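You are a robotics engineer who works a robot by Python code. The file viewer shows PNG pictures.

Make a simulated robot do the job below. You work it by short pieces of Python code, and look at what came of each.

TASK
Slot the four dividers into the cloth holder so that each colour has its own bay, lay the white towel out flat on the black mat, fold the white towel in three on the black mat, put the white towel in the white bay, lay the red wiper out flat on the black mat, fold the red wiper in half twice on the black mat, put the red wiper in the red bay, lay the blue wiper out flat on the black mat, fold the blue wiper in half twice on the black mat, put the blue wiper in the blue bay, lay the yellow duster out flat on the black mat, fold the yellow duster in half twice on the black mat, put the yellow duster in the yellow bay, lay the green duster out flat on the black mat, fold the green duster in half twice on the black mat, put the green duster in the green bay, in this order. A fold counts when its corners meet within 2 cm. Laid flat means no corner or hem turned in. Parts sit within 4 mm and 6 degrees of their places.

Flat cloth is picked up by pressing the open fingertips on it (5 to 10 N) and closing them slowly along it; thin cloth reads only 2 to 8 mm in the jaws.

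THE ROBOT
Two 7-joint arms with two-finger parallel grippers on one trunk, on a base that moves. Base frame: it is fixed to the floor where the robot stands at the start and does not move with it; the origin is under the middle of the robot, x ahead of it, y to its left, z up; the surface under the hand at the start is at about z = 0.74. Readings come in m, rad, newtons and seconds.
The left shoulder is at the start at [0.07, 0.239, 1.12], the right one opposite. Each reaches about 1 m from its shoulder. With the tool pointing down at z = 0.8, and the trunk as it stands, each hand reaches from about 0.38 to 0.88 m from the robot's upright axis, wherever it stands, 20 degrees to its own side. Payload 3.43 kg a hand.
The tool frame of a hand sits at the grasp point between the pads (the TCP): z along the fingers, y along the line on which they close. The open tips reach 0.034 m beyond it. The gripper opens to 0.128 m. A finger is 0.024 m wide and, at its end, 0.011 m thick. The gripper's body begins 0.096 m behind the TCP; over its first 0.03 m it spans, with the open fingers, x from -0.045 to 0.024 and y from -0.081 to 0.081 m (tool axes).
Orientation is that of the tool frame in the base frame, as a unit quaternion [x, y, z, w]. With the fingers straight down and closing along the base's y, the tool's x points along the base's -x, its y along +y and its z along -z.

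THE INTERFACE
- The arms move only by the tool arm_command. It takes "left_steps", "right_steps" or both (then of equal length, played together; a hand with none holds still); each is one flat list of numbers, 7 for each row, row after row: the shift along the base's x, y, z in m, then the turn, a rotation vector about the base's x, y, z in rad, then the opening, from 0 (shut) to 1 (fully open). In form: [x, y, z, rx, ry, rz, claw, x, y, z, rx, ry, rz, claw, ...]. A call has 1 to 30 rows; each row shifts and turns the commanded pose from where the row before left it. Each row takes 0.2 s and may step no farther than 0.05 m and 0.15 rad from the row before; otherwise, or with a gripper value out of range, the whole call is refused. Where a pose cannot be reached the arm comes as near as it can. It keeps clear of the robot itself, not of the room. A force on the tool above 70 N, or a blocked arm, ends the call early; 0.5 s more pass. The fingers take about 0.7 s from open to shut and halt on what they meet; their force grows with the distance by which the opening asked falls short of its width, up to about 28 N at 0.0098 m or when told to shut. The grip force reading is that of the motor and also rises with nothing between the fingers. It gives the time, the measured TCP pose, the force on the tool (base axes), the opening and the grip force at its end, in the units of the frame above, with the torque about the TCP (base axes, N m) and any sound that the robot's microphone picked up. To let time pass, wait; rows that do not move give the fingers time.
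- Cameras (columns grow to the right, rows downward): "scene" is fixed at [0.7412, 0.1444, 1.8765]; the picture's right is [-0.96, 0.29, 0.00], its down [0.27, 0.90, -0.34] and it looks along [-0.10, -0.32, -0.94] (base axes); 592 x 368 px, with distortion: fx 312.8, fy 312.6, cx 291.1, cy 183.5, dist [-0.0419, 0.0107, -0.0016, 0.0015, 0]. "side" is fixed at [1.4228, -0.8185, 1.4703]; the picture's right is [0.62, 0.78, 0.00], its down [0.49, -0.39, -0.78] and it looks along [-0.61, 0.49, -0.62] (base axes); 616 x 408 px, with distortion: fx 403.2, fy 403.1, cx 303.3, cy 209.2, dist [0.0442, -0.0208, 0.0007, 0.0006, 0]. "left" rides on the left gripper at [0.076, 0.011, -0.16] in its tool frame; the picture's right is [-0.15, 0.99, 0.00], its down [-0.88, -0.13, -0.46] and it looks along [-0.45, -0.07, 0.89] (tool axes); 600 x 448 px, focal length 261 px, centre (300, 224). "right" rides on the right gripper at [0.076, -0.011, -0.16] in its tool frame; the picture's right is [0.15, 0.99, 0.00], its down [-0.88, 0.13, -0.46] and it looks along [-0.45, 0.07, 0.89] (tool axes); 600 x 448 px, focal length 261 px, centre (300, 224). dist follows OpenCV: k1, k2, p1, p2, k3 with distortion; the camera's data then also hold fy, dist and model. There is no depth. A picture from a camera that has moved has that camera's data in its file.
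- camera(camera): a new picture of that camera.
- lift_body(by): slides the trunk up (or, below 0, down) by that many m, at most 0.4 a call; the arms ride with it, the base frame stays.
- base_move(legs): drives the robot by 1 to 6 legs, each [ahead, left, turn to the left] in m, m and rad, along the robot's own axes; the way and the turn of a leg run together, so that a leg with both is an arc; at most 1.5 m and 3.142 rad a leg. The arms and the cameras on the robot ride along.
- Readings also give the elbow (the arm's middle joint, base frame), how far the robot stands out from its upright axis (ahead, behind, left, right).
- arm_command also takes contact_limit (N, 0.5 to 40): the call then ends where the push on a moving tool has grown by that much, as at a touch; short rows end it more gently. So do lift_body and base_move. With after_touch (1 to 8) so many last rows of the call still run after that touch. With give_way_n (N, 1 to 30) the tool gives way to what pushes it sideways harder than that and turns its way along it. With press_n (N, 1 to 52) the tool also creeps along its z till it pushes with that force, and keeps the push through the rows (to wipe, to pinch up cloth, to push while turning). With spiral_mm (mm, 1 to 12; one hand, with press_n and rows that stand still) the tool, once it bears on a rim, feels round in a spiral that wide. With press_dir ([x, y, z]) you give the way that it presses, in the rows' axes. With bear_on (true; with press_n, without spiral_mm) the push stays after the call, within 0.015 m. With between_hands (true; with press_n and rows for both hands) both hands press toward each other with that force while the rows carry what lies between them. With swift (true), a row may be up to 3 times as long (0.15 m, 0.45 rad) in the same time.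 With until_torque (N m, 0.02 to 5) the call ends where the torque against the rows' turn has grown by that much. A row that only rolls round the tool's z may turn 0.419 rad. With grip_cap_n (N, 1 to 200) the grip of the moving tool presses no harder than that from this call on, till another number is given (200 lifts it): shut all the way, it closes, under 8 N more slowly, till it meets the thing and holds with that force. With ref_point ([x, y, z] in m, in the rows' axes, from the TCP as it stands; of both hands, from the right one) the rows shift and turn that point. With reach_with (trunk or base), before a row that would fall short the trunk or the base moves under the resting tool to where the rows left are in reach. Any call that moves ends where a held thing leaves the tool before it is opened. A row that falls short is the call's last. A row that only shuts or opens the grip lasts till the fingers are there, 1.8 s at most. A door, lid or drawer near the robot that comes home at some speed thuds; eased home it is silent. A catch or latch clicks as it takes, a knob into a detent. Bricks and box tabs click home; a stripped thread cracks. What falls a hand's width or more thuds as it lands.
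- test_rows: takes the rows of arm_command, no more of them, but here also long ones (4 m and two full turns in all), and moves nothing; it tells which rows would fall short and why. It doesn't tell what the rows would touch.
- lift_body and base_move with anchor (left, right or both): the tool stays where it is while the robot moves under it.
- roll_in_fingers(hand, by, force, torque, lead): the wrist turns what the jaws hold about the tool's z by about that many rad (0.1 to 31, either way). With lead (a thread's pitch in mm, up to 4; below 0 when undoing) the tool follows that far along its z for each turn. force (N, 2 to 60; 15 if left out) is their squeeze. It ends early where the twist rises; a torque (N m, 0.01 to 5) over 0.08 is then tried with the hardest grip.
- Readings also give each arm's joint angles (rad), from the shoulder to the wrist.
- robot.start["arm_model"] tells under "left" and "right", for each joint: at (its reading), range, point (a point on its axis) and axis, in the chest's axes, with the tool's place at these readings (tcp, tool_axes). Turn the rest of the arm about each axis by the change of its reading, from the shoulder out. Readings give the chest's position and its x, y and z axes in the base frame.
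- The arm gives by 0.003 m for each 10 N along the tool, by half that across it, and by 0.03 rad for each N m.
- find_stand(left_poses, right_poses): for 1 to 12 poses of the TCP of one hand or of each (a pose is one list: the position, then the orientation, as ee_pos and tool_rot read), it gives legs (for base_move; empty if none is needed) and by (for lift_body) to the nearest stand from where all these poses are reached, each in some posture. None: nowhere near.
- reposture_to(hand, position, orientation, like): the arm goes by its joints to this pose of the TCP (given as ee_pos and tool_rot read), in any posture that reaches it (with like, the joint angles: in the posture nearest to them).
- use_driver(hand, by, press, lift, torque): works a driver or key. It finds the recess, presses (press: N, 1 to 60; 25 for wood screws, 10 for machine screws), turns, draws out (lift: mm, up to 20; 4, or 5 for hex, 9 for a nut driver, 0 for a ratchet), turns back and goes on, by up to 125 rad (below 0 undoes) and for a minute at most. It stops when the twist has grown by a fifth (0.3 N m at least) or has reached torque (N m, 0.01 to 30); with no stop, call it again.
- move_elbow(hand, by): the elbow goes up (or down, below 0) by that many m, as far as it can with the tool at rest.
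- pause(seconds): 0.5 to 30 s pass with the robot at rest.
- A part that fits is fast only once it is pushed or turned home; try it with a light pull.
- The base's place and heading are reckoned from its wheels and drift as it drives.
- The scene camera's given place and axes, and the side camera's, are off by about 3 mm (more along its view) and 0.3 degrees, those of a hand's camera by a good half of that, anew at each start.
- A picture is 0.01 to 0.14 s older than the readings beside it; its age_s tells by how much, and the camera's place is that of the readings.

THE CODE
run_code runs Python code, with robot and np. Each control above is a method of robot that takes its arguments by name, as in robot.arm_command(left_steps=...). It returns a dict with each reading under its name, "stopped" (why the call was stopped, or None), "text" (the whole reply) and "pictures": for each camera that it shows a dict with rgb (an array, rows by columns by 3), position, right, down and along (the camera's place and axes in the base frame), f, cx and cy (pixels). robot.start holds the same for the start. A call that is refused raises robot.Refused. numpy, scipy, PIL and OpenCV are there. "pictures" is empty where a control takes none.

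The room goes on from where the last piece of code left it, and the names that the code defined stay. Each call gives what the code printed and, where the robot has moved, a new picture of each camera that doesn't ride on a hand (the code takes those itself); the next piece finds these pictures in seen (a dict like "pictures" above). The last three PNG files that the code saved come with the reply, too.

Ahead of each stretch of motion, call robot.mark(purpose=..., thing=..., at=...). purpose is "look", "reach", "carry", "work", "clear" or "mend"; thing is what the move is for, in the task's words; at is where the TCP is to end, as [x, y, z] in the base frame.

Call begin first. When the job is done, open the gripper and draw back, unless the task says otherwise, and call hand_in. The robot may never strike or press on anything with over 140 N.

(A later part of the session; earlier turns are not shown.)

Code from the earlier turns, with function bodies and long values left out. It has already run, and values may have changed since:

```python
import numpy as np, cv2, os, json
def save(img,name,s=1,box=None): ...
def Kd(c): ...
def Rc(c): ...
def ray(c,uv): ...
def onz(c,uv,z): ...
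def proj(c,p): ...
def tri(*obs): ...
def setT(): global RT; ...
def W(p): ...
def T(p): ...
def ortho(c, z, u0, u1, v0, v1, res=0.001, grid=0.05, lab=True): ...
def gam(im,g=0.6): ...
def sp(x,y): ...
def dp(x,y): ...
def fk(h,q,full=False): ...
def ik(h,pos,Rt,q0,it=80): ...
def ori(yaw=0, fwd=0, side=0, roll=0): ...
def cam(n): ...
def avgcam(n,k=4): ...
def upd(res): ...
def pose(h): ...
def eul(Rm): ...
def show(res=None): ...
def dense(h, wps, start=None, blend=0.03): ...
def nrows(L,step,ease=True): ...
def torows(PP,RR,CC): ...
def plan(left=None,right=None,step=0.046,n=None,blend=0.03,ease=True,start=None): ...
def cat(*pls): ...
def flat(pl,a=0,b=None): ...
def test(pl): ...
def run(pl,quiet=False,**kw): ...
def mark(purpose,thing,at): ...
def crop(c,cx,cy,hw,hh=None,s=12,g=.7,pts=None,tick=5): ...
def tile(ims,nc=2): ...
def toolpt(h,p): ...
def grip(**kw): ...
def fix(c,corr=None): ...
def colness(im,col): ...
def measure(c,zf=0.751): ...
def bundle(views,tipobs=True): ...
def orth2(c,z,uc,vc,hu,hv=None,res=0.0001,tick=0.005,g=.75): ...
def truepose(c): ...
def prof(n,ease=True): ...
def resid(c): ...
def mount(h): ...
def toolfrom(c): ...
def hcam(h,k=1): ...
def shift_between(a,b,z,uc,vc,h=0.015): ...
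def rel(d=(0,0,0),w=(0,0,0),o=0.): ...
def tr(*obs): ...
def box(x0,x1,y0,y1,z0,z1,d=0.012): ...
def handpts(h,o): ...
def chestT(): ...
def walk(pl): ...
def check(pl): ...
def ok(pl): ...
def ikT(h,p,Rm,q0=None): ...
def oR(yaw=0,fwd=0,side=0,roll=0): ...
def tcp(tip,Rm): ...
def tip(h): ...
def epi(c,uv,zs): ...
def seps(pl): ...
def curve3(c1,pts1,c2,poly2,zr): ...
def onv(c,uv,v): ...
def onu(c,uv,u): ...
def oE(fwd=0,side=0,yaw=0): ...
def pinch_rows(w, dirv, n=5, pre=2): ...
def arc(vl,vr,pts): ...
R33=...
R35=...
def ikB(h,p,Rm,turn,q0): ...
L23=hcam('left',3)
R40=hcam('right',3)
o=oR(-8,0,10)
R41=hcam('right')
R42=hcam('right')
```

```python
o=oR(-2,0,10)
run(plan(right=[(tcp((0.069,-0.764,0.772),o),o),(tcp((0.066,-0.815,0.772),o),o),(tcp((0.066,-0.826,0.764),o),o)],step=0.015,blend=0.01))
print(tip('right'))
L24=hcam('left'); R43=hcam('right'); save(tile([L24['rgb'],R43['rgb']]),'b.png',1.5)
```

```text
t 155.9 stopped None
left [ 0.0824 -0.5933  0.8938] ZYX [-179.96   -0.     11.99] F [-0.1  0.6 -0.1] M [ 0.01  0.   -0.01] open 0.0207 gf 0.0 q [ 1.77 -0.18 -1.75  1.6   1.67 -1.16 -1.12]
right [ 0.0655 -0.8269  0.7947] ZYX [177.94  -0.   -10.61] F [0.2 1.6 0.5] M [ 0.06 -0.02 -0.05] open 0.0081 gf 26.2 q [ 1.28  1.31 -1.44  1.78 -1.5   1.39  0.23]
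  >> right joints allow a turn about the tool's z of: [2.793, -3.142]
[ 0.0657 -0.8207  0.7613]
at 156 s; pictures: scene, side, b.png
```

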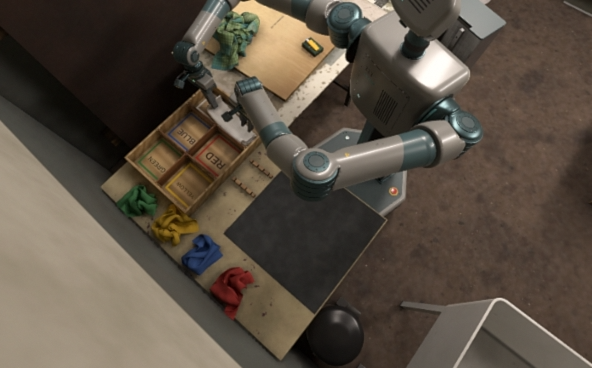

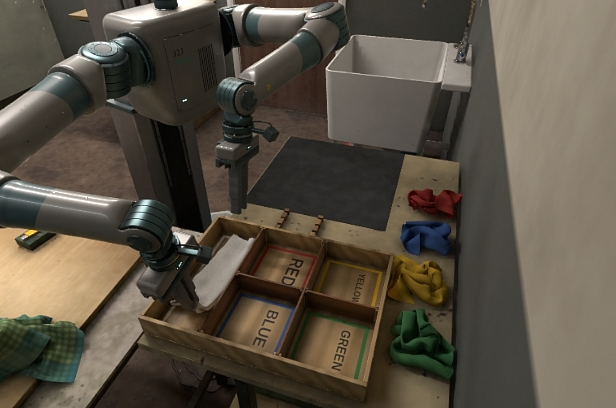

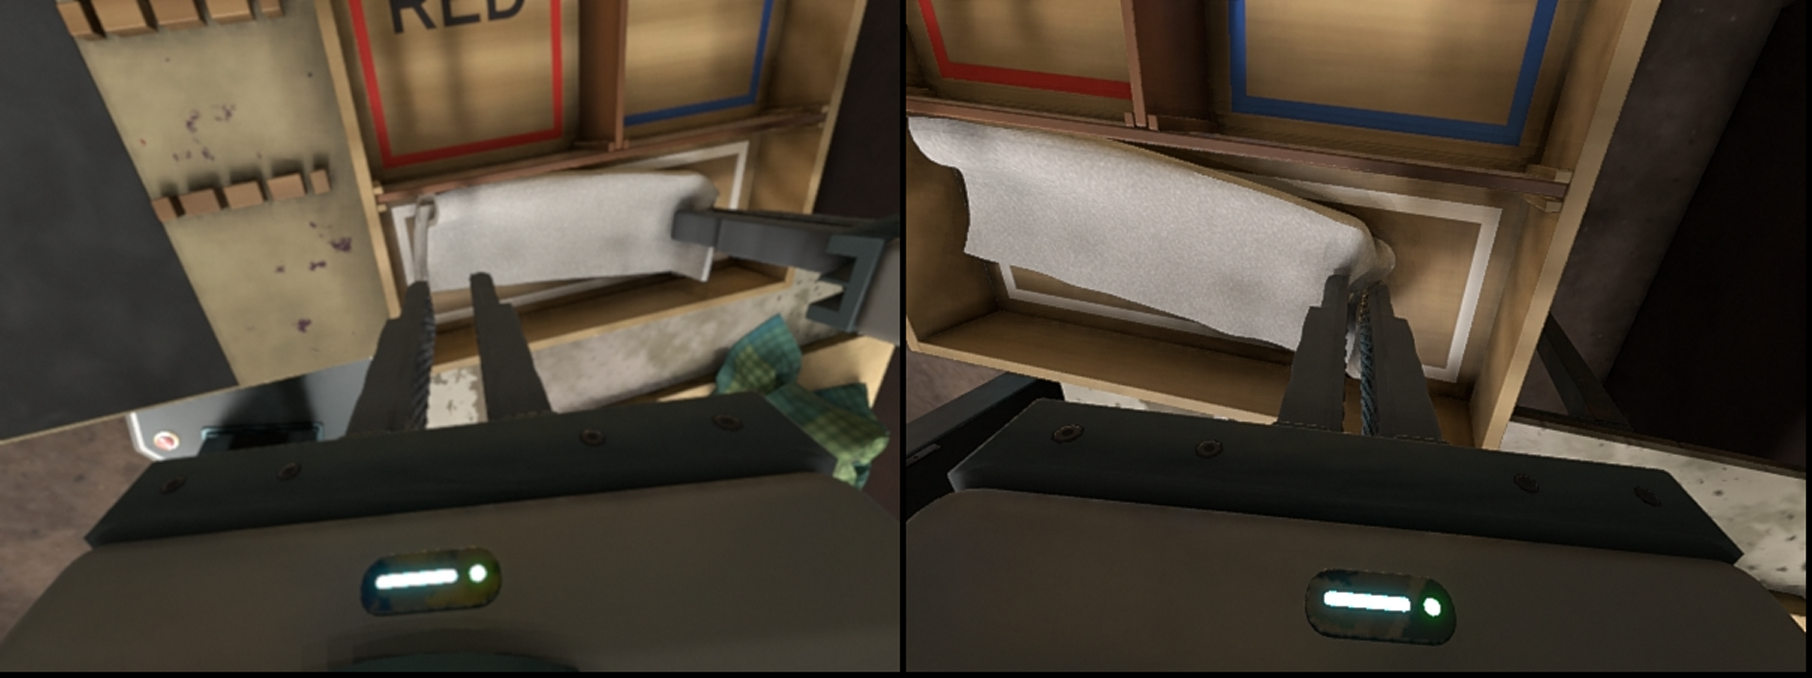

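```python
mark('clear','white towel',(0.07,-0.84,0.89))
run({'right':[rel((0,-0.006,0.001),o=0.02),rel((0,-0.0065,0.001),o=0.033),rel((0,-0.0065,0.001),o=0.046)]},quiet=True)
R44=hcam('right'); L25=hcam('left')
save(tile([crop(R44,300,190,60,s=7,tick=10,g=.9),crop(L25,470,155,60,s=7,tick=10,g=.9),crop(L25,290,165,40,s=10,tick=10,g=.9),crop(R44,30,120,60,s=7,tick=10,g=.9)]),'a.png')
```

```text
at 157 s; pictures: scene, side, a.png
```

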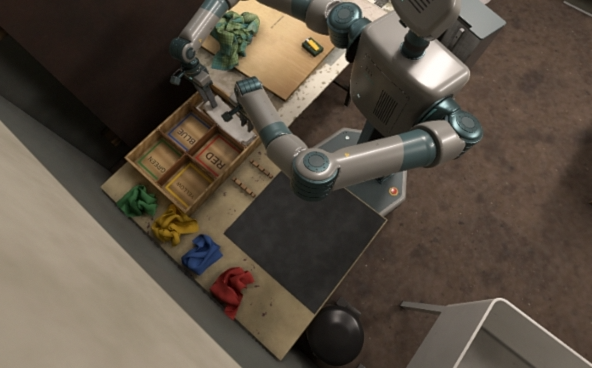

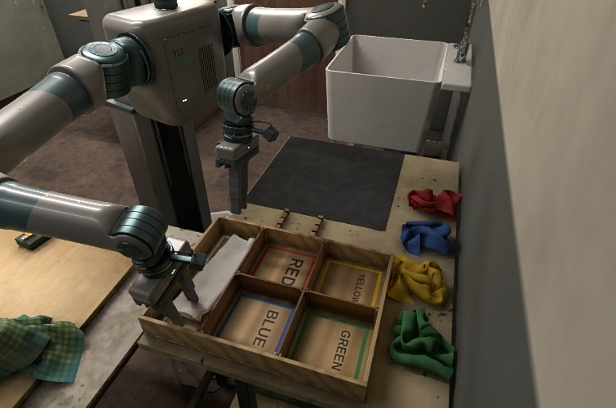

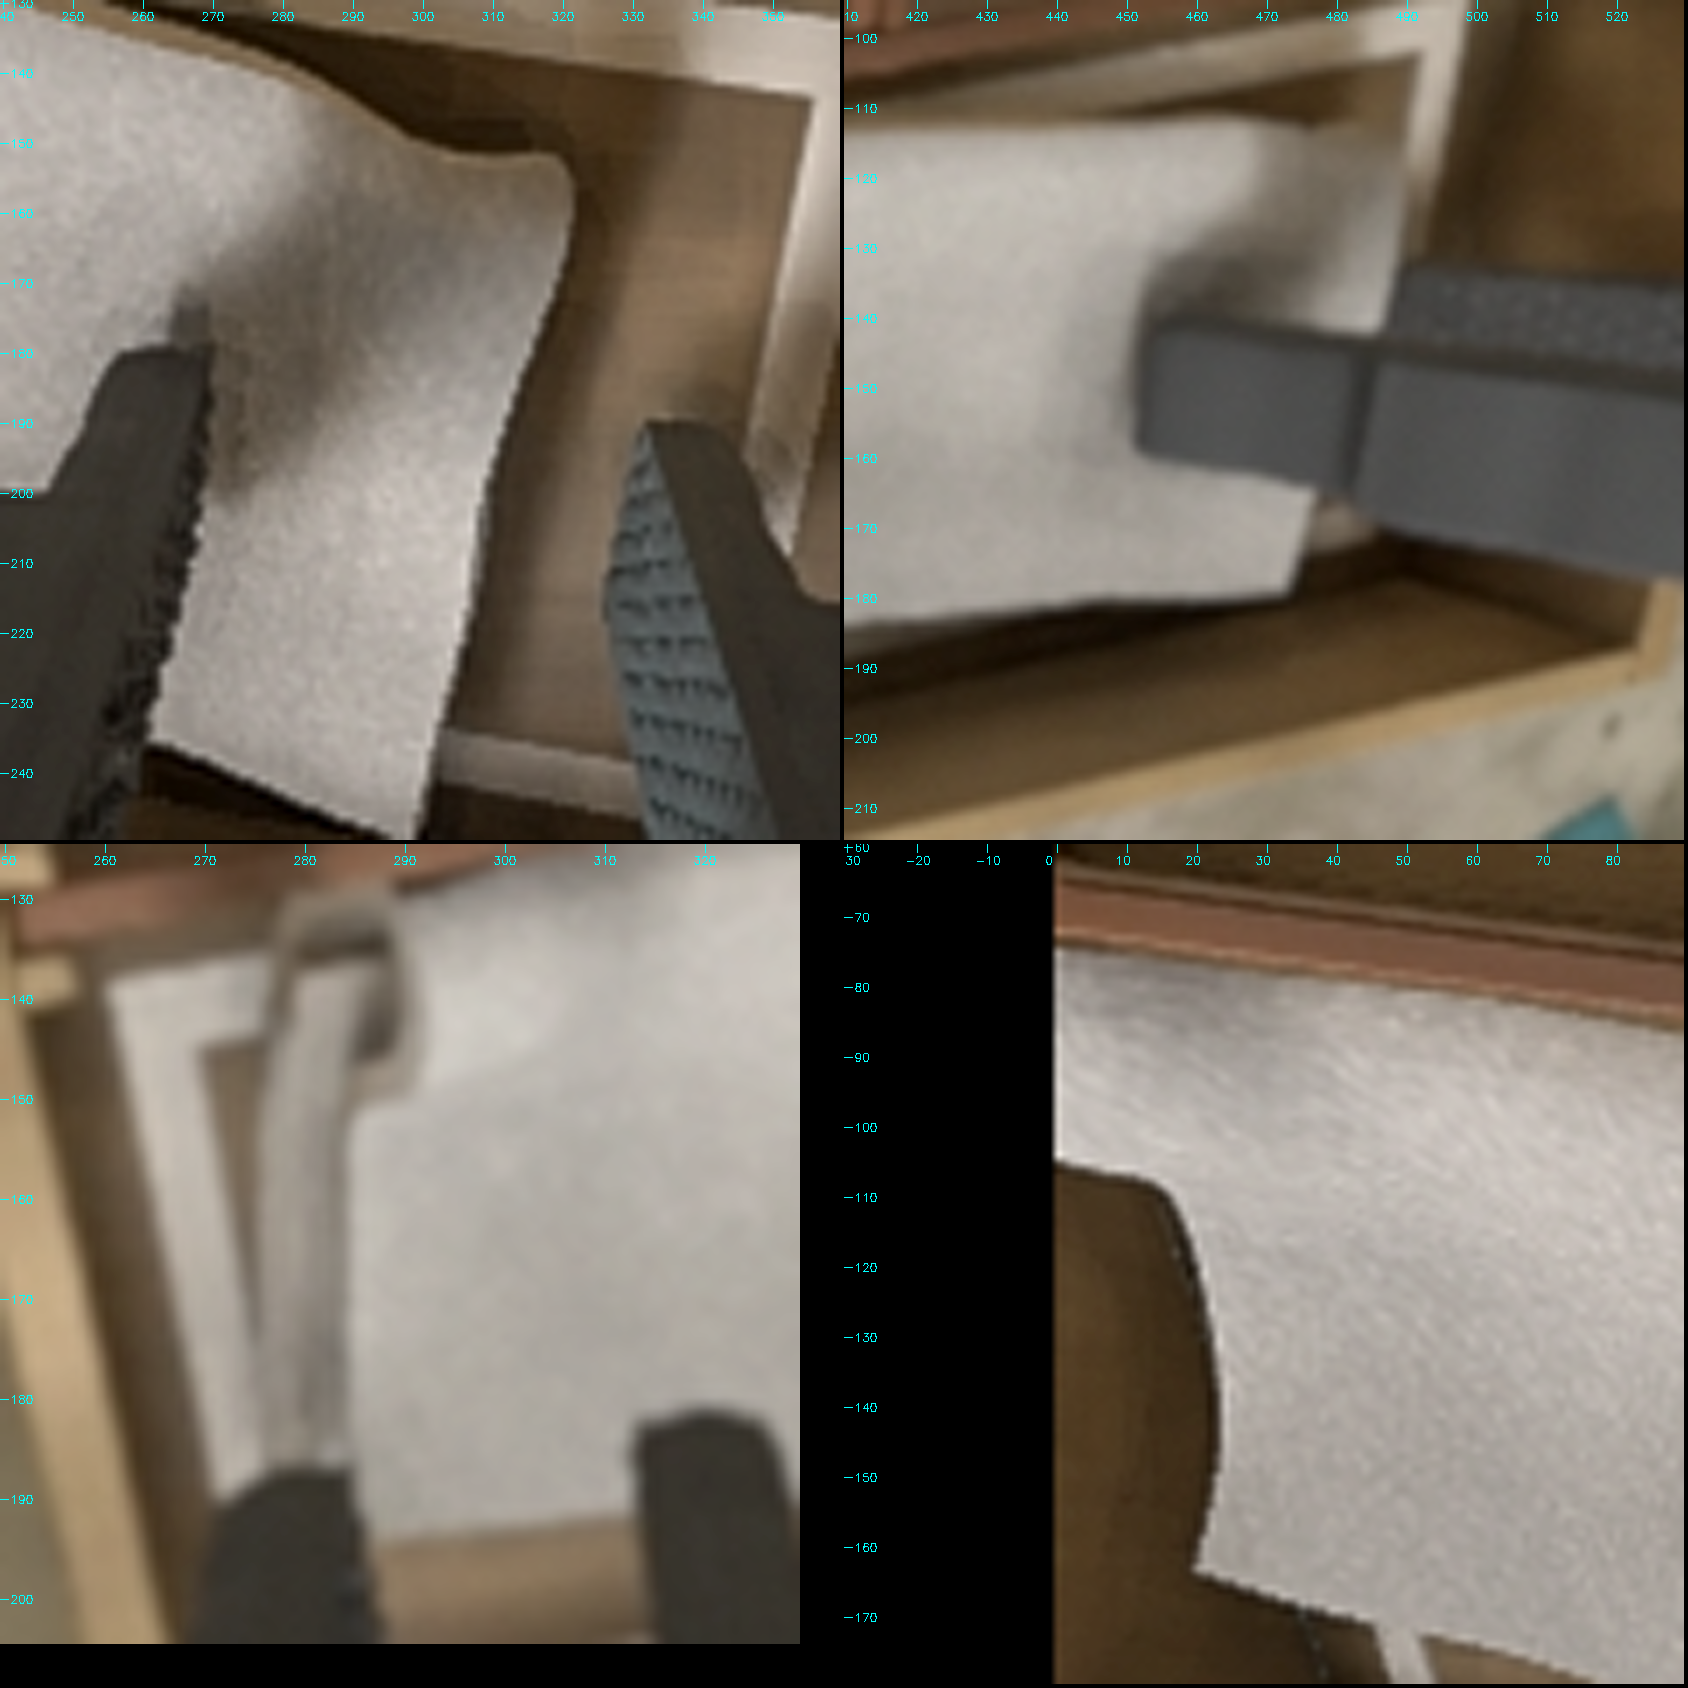

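```python
run({'right':[rel((0,0,0.015),o=0.046),rel((0,0,0.035),o=0.046),rel((0.005,0,0.035),o=0.046),rel((0.01,0,0.012),o=0.046)]})
R45=hcam('right',2); L26=hcam('left',2); D=avgcam('side',2); S=avgcam('scene',2)
save(tile([crop(R45,280,170,50,s=8,tick=10,g=.9),crop(L26,460,150,50,s=8,tick=10,g=.9),crop(L26,290,165,40,s=10,tick=10,g=.9),crop(R45,120,135,50,s=8,tick=10,g=.9)]),'a.png')
save(tile([crop(D,205,280,55,s=8,tick=10,g=.8),crop(S,225,115,40,s=11,tick=10,g=.8)]),'b.png')
```

```text
t 158.2 stopped None
left [ 0.0827 -0.5934  0.8936] ZYX [-179.97   -0.11   11.96] F [-0.1  0.3  0.3] M [-0.03  0.02  0.01] open 0.0207 gf 0.2 q [ 1.77 -0.18 -1.75  1.6   1.67 -1.16 -1.12]
right [ 0.0807 -0.8482  0.8946] ZYX [177.93   0.08 -10.46] F [-0.1 -0.5  0.5] M [ 0.01 -0.01 -0.01] open 0.0458 gf 0.0 q [ 1.44  1.3  -1.37  1.72 -1.42  1.61  0.21]
  >> right joints allow a turn about the tool's z of: [2.793, -3.142]
at 158 s; pictures: scene, side, a.png, b.png
```

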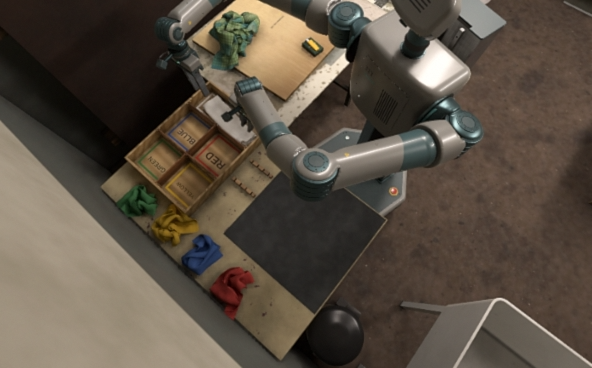

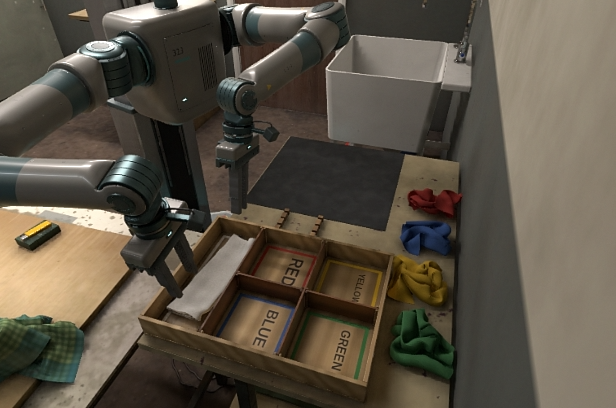

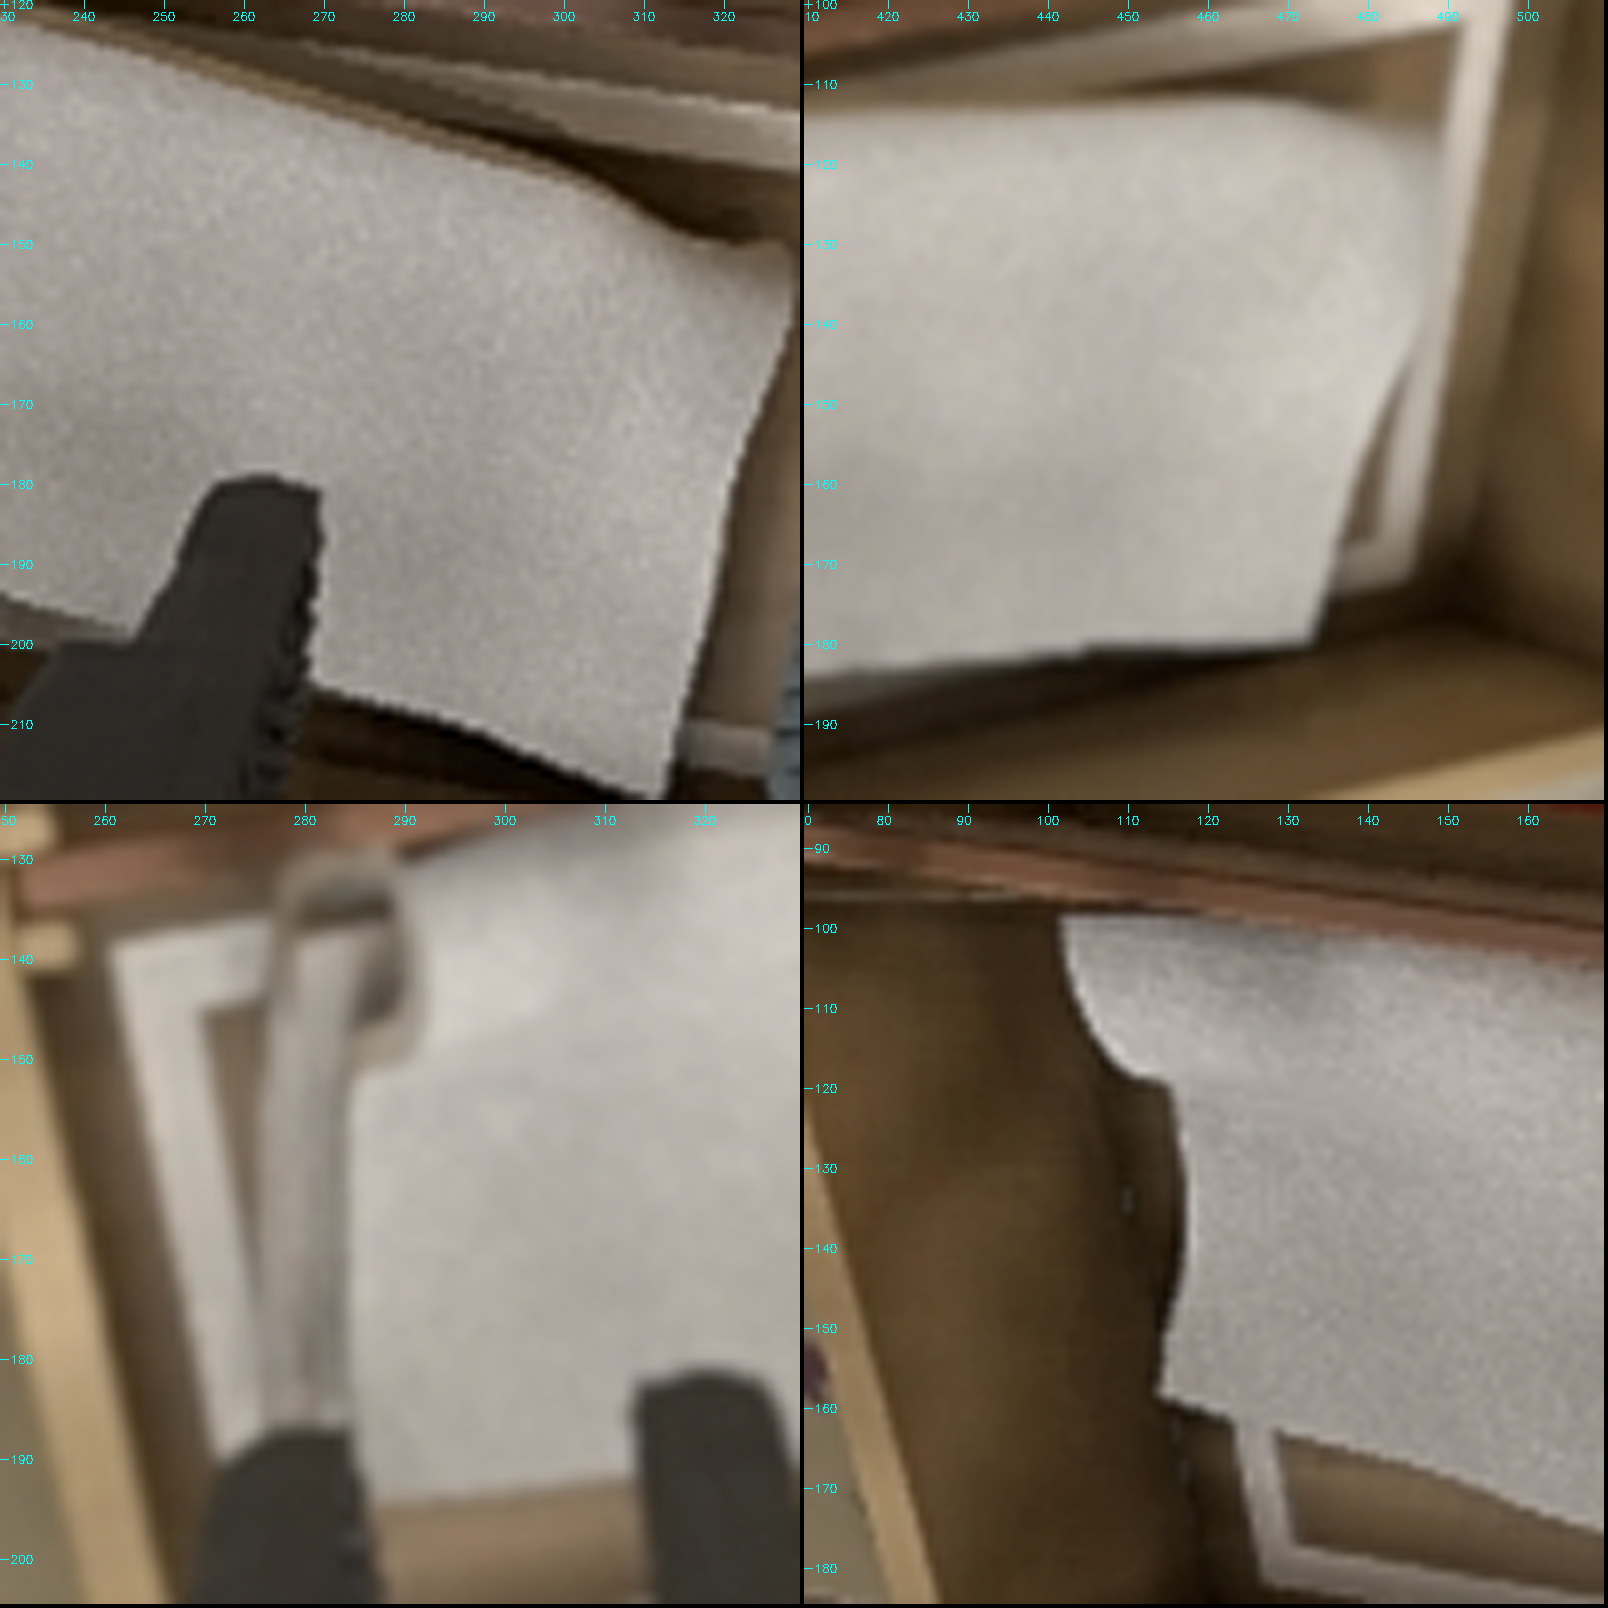

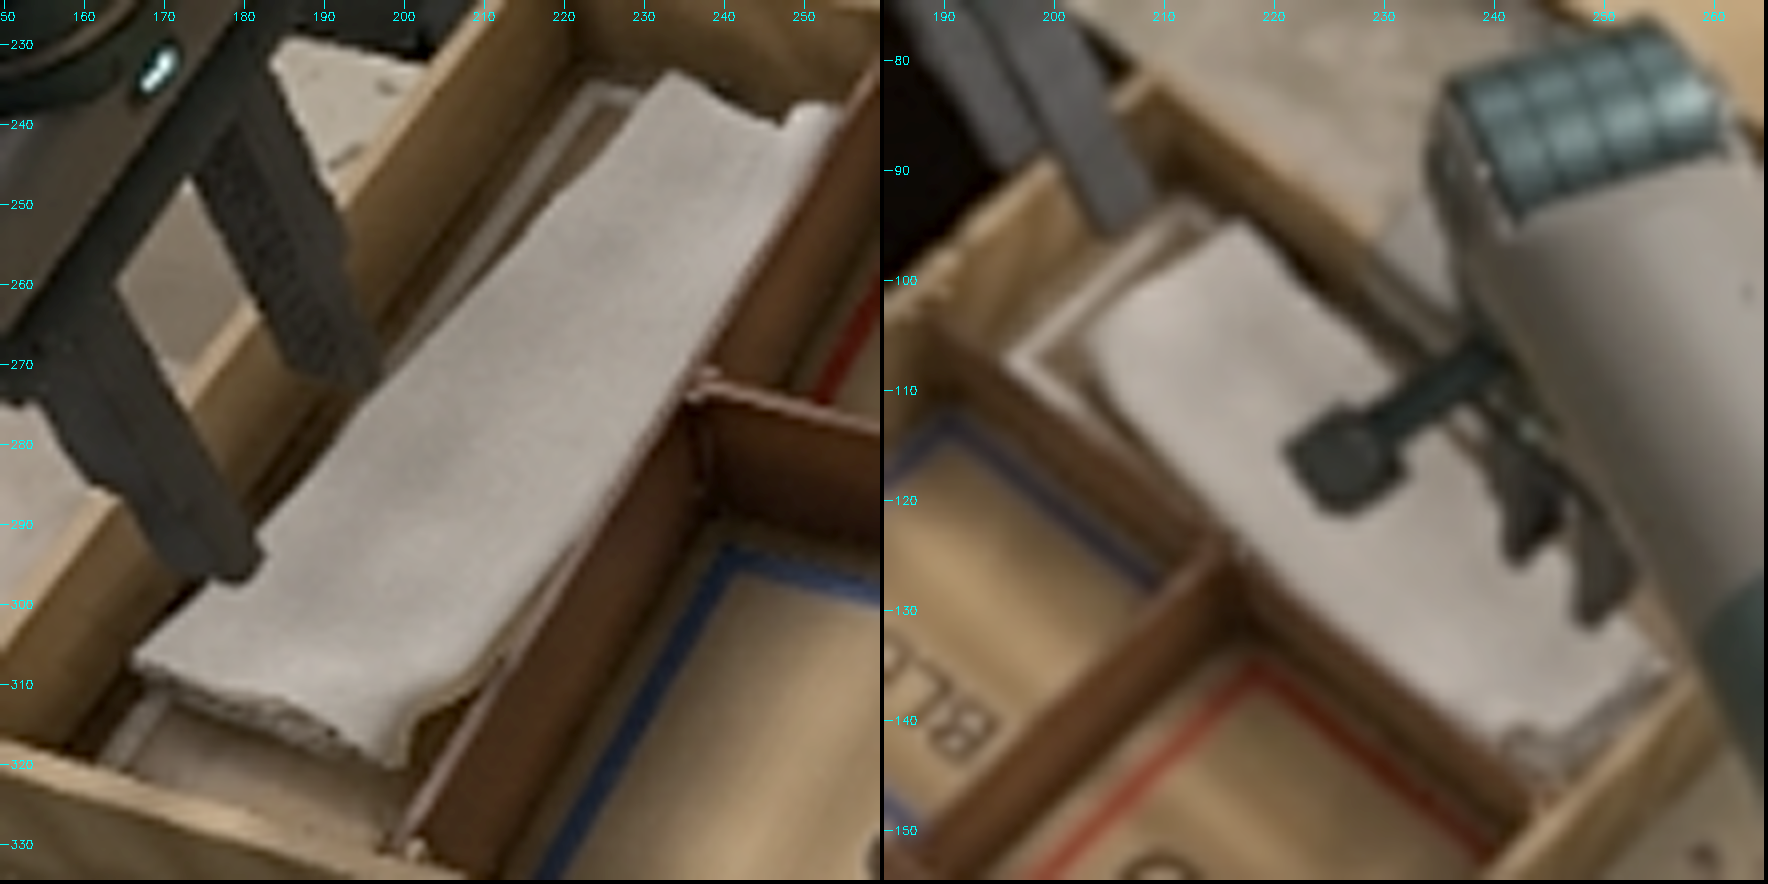

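```python
print('top corner L',tr((R45,(113.5,158.5)),(D,(233.5,233))),tr((R45,(113.5,158.5)),(S,(253,132))))
print('loop start',tr((L26,(285,152)),(R45,(115,120))))
print('loop top',tr((L26,(290.5,140)),(R45,(103,105))))
print('top corner R',tr((R45,(312.5,220)),(L26,(473,179.5))))
save(tile([orth2(L26,0.756,0.07,-0.62,0.07,0.05,res=0.0002,tick=0.01,g=.9),orth2(S,0.756,0.07,-0.62,0.07,0.05,res=0.0002,tick=0.01,g=.9),orth2(R45,0.762,0.07,-0.62,0.07,0.05,res=0.0002,tick=0.01,g=.9)],3),'a.png')
save(crop(D,183,312,22,14,s=36,tick=5,g=.9),'b.png')
```

```text
top corner L (array([ 0.0586, -0.6012,  0.7817]), [0.15, 0.06]) (array([ 0.0604, -0.6046,  0.7852]), [0.44, 0.13])
loop start (array([ 0.1032, -0.6058,  0.7736]), [1.24, 1.17])
loop top (array([ 0.1185, -0.6109,  0.7912]), [0.27, 0.25])
top corner R (array([ 0.021 , -0.8477,  0.7694]), [0.71, 0.65])
at 158 s; pictures: a.png, b.png
```

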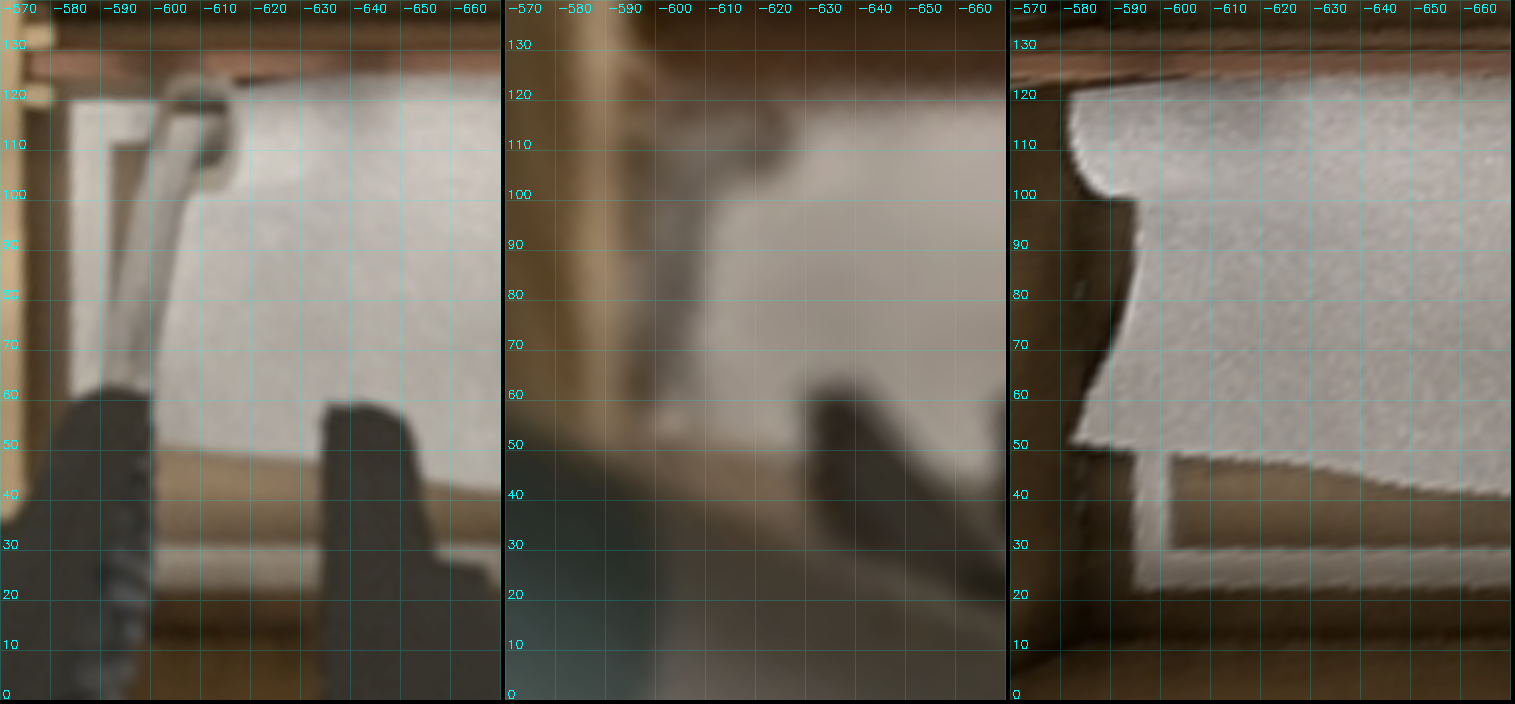

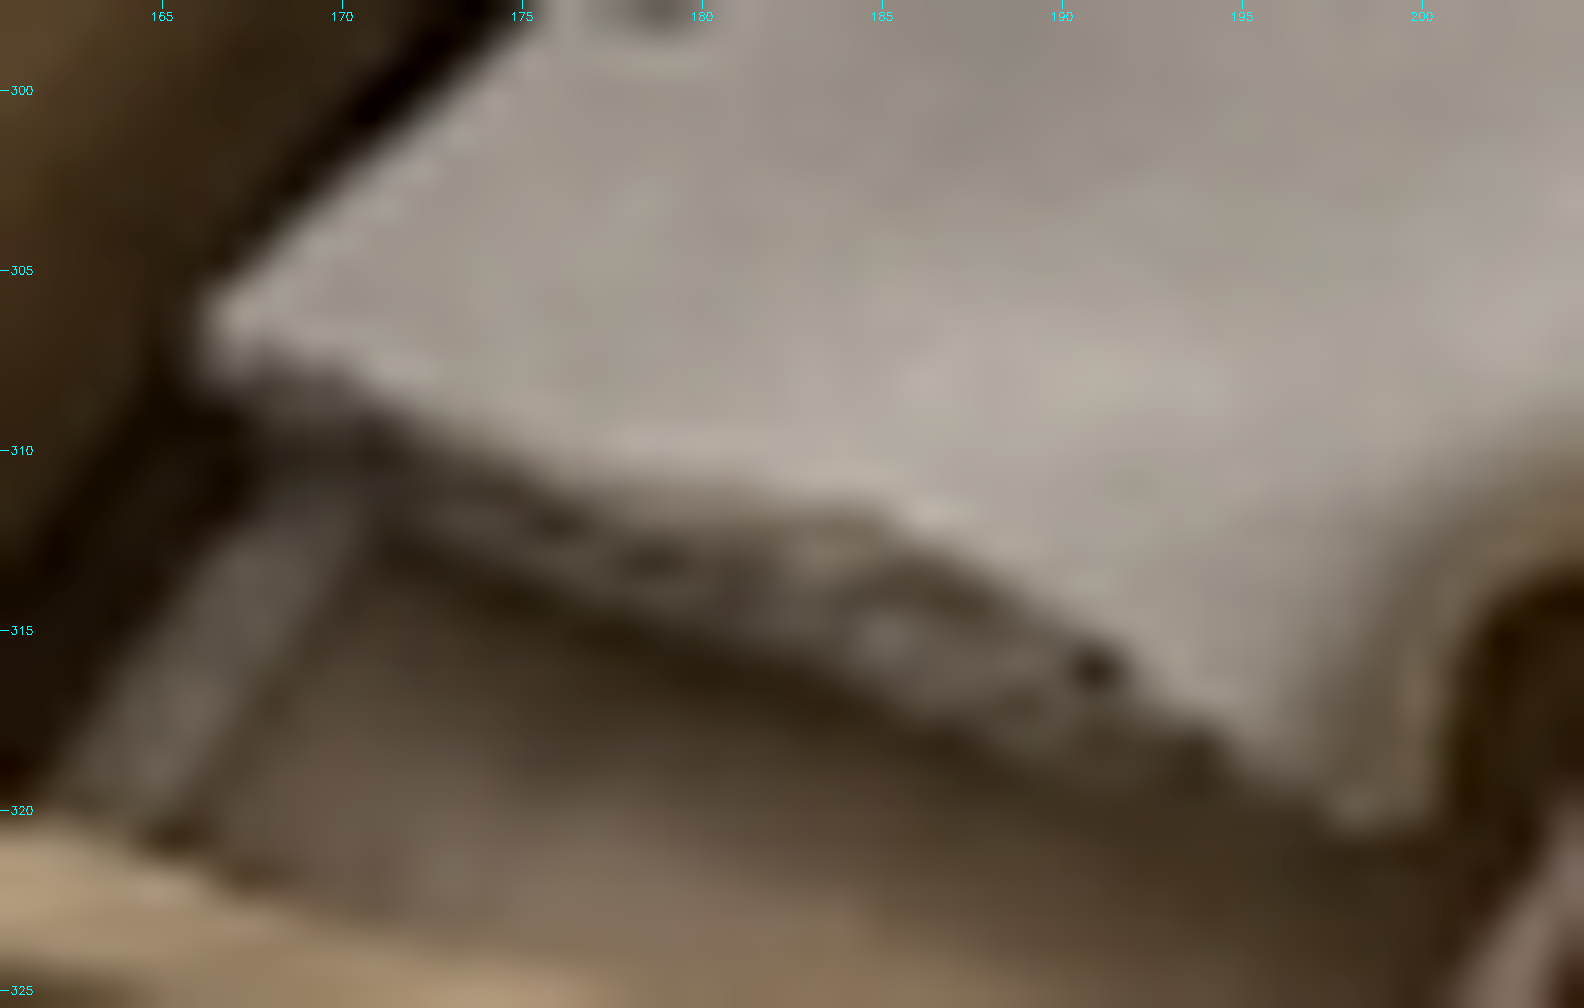

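```python
mark('mend','white towel',(0.08,-0.615,0.79))
o=oR(0,0,-6)
pl=plan(left=[(tcp((0.092,-0.618,0.80),o),o,0.008),(tcp((0.092,-0.618,0.772),o),o)],step=0.025,blend=0.015)
if ok(pl):
    run(pl,quiet=True)
    run({'left':[rel((0,0,-0.004),o=0.008)]*5},contact_limit=3.5); print(tip('left'))
    run({'left':[rel((-0.004,0,0),o=0.008)]*3+[rel((0,0,0.012),o=0.008),rel((0,0,0.03),o=0.008),rel((0.003,0.005,0.035),o=0.008),rel((0.005,0.01,0.015),o=0.008)]})
    R46=hcam('right',2); L27=hcam('left',2); D=avgcam('side',2); S=avgcam('scene',2)
    save(tile([orth2(L27,0.76,0.07,-0.62,0.07,0.05,res=0.0002,tick=0.01,g=.9),orth2(S,0.76,0.07,-0.62,0.07,0.05,res=0.0002,tick=0.01,g=.9),orth2(R46,0.762,0.07,-0.62,0.07,0.05,res=0.0002,tick=0.01,g=.9)],3),'a.png')
    save(tile([crop(D,205,280,55,s=8,tick=10,g=.8),crop(L27,290,165,55,s=8,tick=10,g=.9)]),'b.png')
```

```text
hands apart (0.104, 4) max u {'left': 0.192, 'right': 0.181} body z {'left': 0.893, 'right': 0.974} finger z {'left': 0.77, 'right': 0.854}
rows 5 | every row is in reach
t 161.1 stopped stopped in row 5 (left hand): the force on the tool changed by as much as was asked; the commanded pose now lies on the row's line, as far along as the tool got
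left [ 0.0906 -0.6145  0.7945] ZYX [-179.97    0.11    6.02] F [0.1 0.7 3. ] M [-0.01  0.03  0.  ] open 0.0075 gf 0.1 q [ 1.62 -0.3  -1.87  1.37  1.64 -1.17 -1.22]
right [ 0.0808 -0.8484  0.8944] ZYX [177.93   0.08 -10.46] F [-0.1  0.1  0. ] M [ 0.02 -0.01 -0.03] open 0.0458 gf 0.1 q [ 1.44  1.29 -1.37  1.72 -1.42  1.61  0.21]
  >> left joints allow a turn about the tool's z of: [1.745, -4.189]
  >> stopped in row 5 (left hand): the force on the tool changed by as much as was asked; the commanded pose now lies on the row's line, as far along as the tool got
[ 0.0907 -0.618   0.7607]
t 163.0 stopped None
left [ 0.0882 -0.5993  0.885 ] ZYX [-179.96    0.29    6.2 ] F [-0.4  0.9  0.5] M [-0.01 -0.02 -0.02] open 0.0079 gf 0.2 q [ 1.75 -0.25 -1.76  1.48  1.73 -1.26 -1.19]
right [ 0.0809 -0.8481  0.895 ] ZYX [177.93   0.04 -10.35] F [0.3 0.1 0.2] M [-0.   -0.02  0.  ] open 0.0458 gf 0.1 q [ 1.44  1.29 -1.37  1.72 -1.42  1.61  0.21]
  >> left joints allow a turn about the tool's z of: [1.745, -4.363]
at 163 s; pictures: scene, side, a.png, b.png
```

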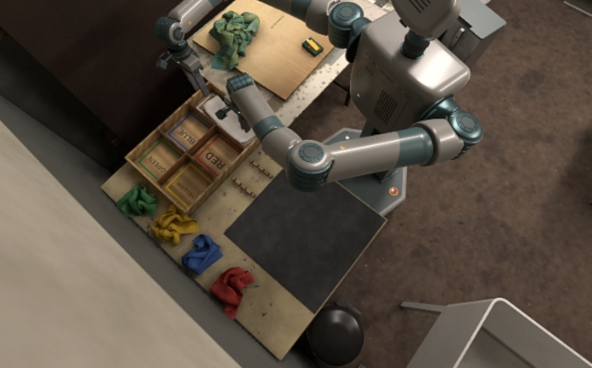

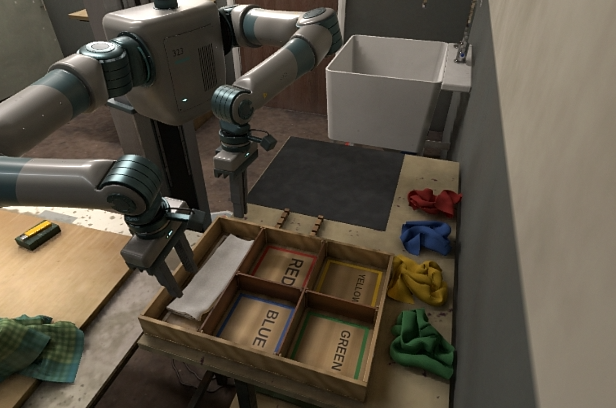

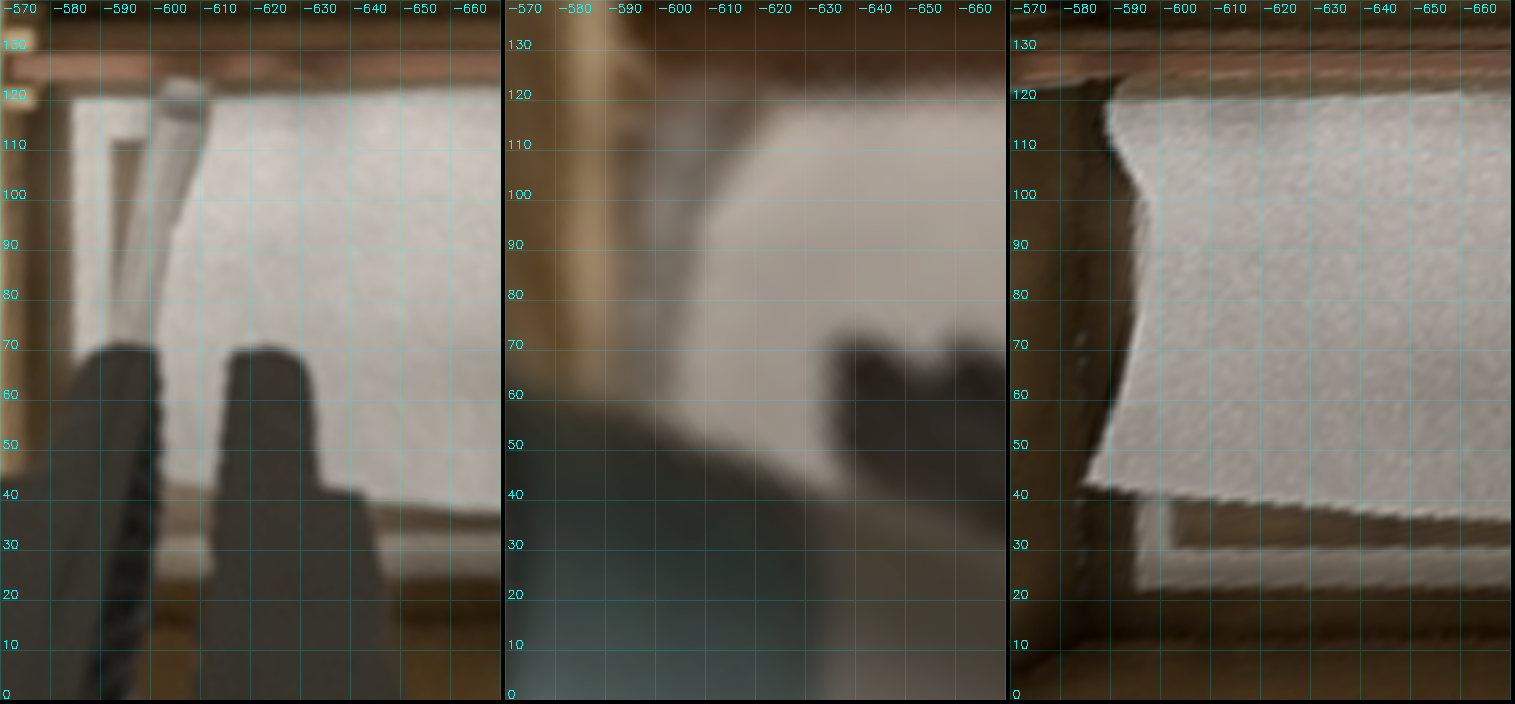

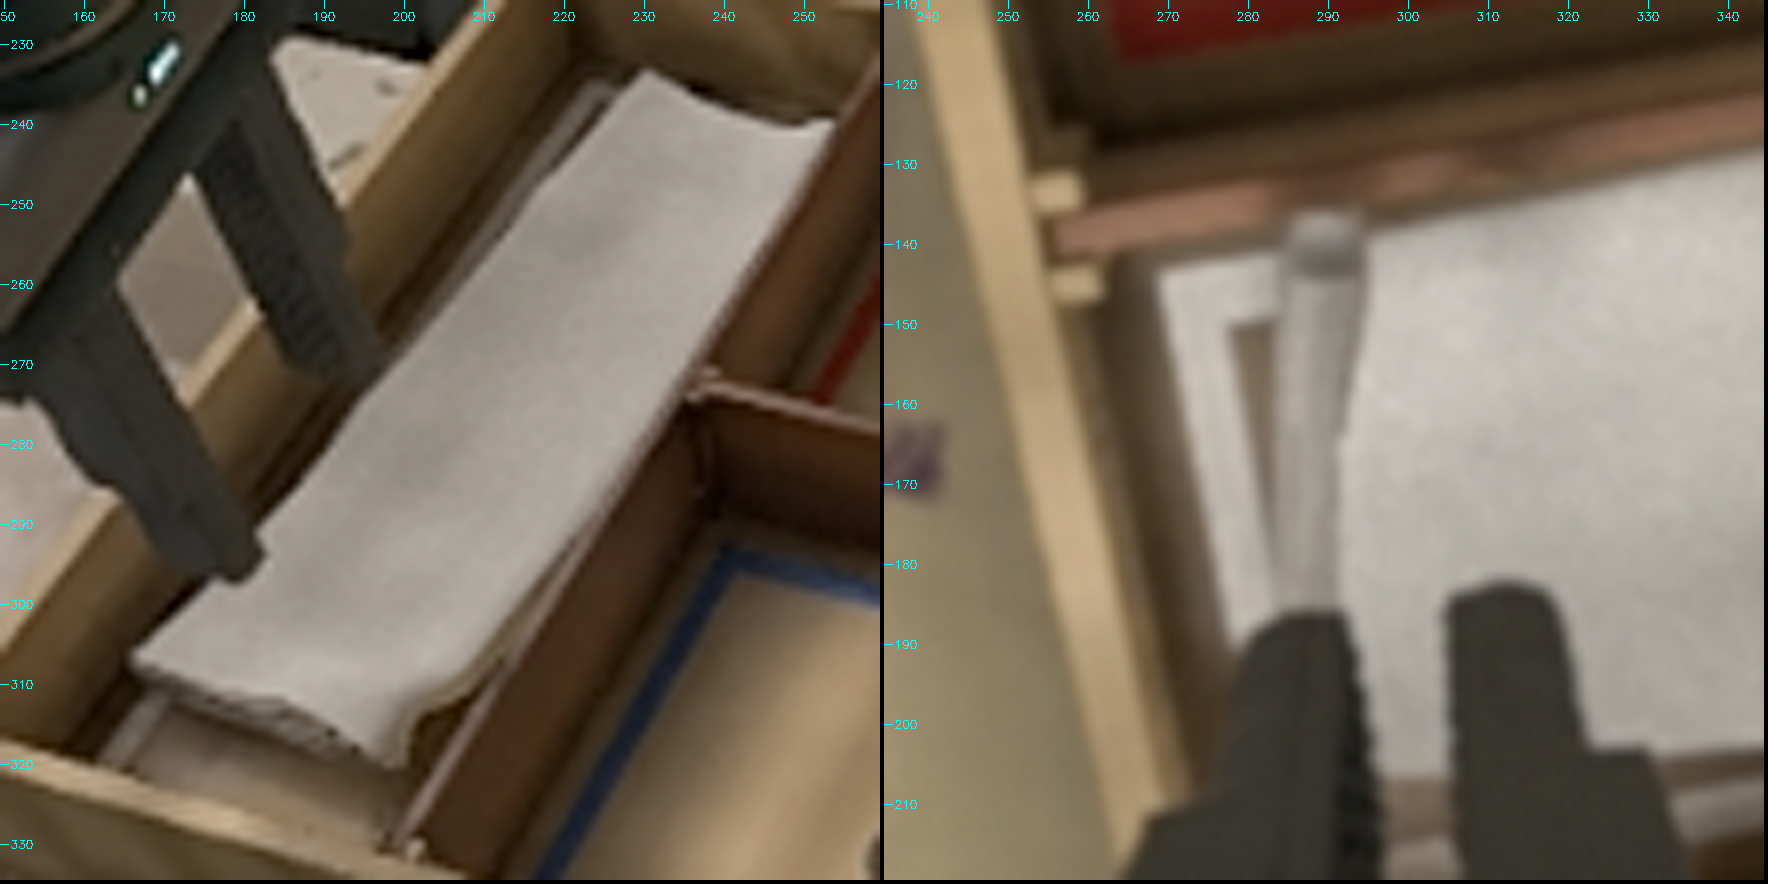

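```python
def avgf(n,k=6):
    cs=[cam(n) for i in range(k)]; c=dict(cs[-1]); c['rgbf']=np.mean([x['rgb'].astype(float) for x in cs],0); c['rgb']=c['rgbf'].round().astype(np.uint8); return c
def stretch(c,cx,cy,hw,hh,s,lo=1,hi=99,tick=5):
    a=c['rgb'][cy-hh:cy+hh,cx-hw:cx+hw].astype(float); l,h_=np.percentile(a,lo),np.percentile(a,hi)
    d=dict(c); d['rgb']=np.clip((c['rgb'].astype(float)-l)/(h_-l)*255,0,255).astype(np.uint8); return crop(d,cx,cy,hw,hh,s=s,g=.8,tick=tick)
D=avgf('side',4); S=avgf('scene',3)
save(tile([stretch(D,184,314,22,12,24,1,70),stretch(R46,310,185,22,40,7,1,99)],1),'a.png')
def redv(c):
    d=dict(c); a=c['rgb'].astype(float); g=a.max(2); d['rgb']=np.clip(a*255/np.percentile(g,97),0,255).astype(np.uint8); return d
save(tile([crop(S,232,293,30,s=14,g=.6),crop(D,435,202,30,s=14,g=.6),crop(R33,520,160,100,s=4,g=.6,tick=20),crop(R35,490,130,50,s=8,g=.6,tick=10)]),'b.png')
```

```text
at 163 s; pictures: a.png, b.png
```

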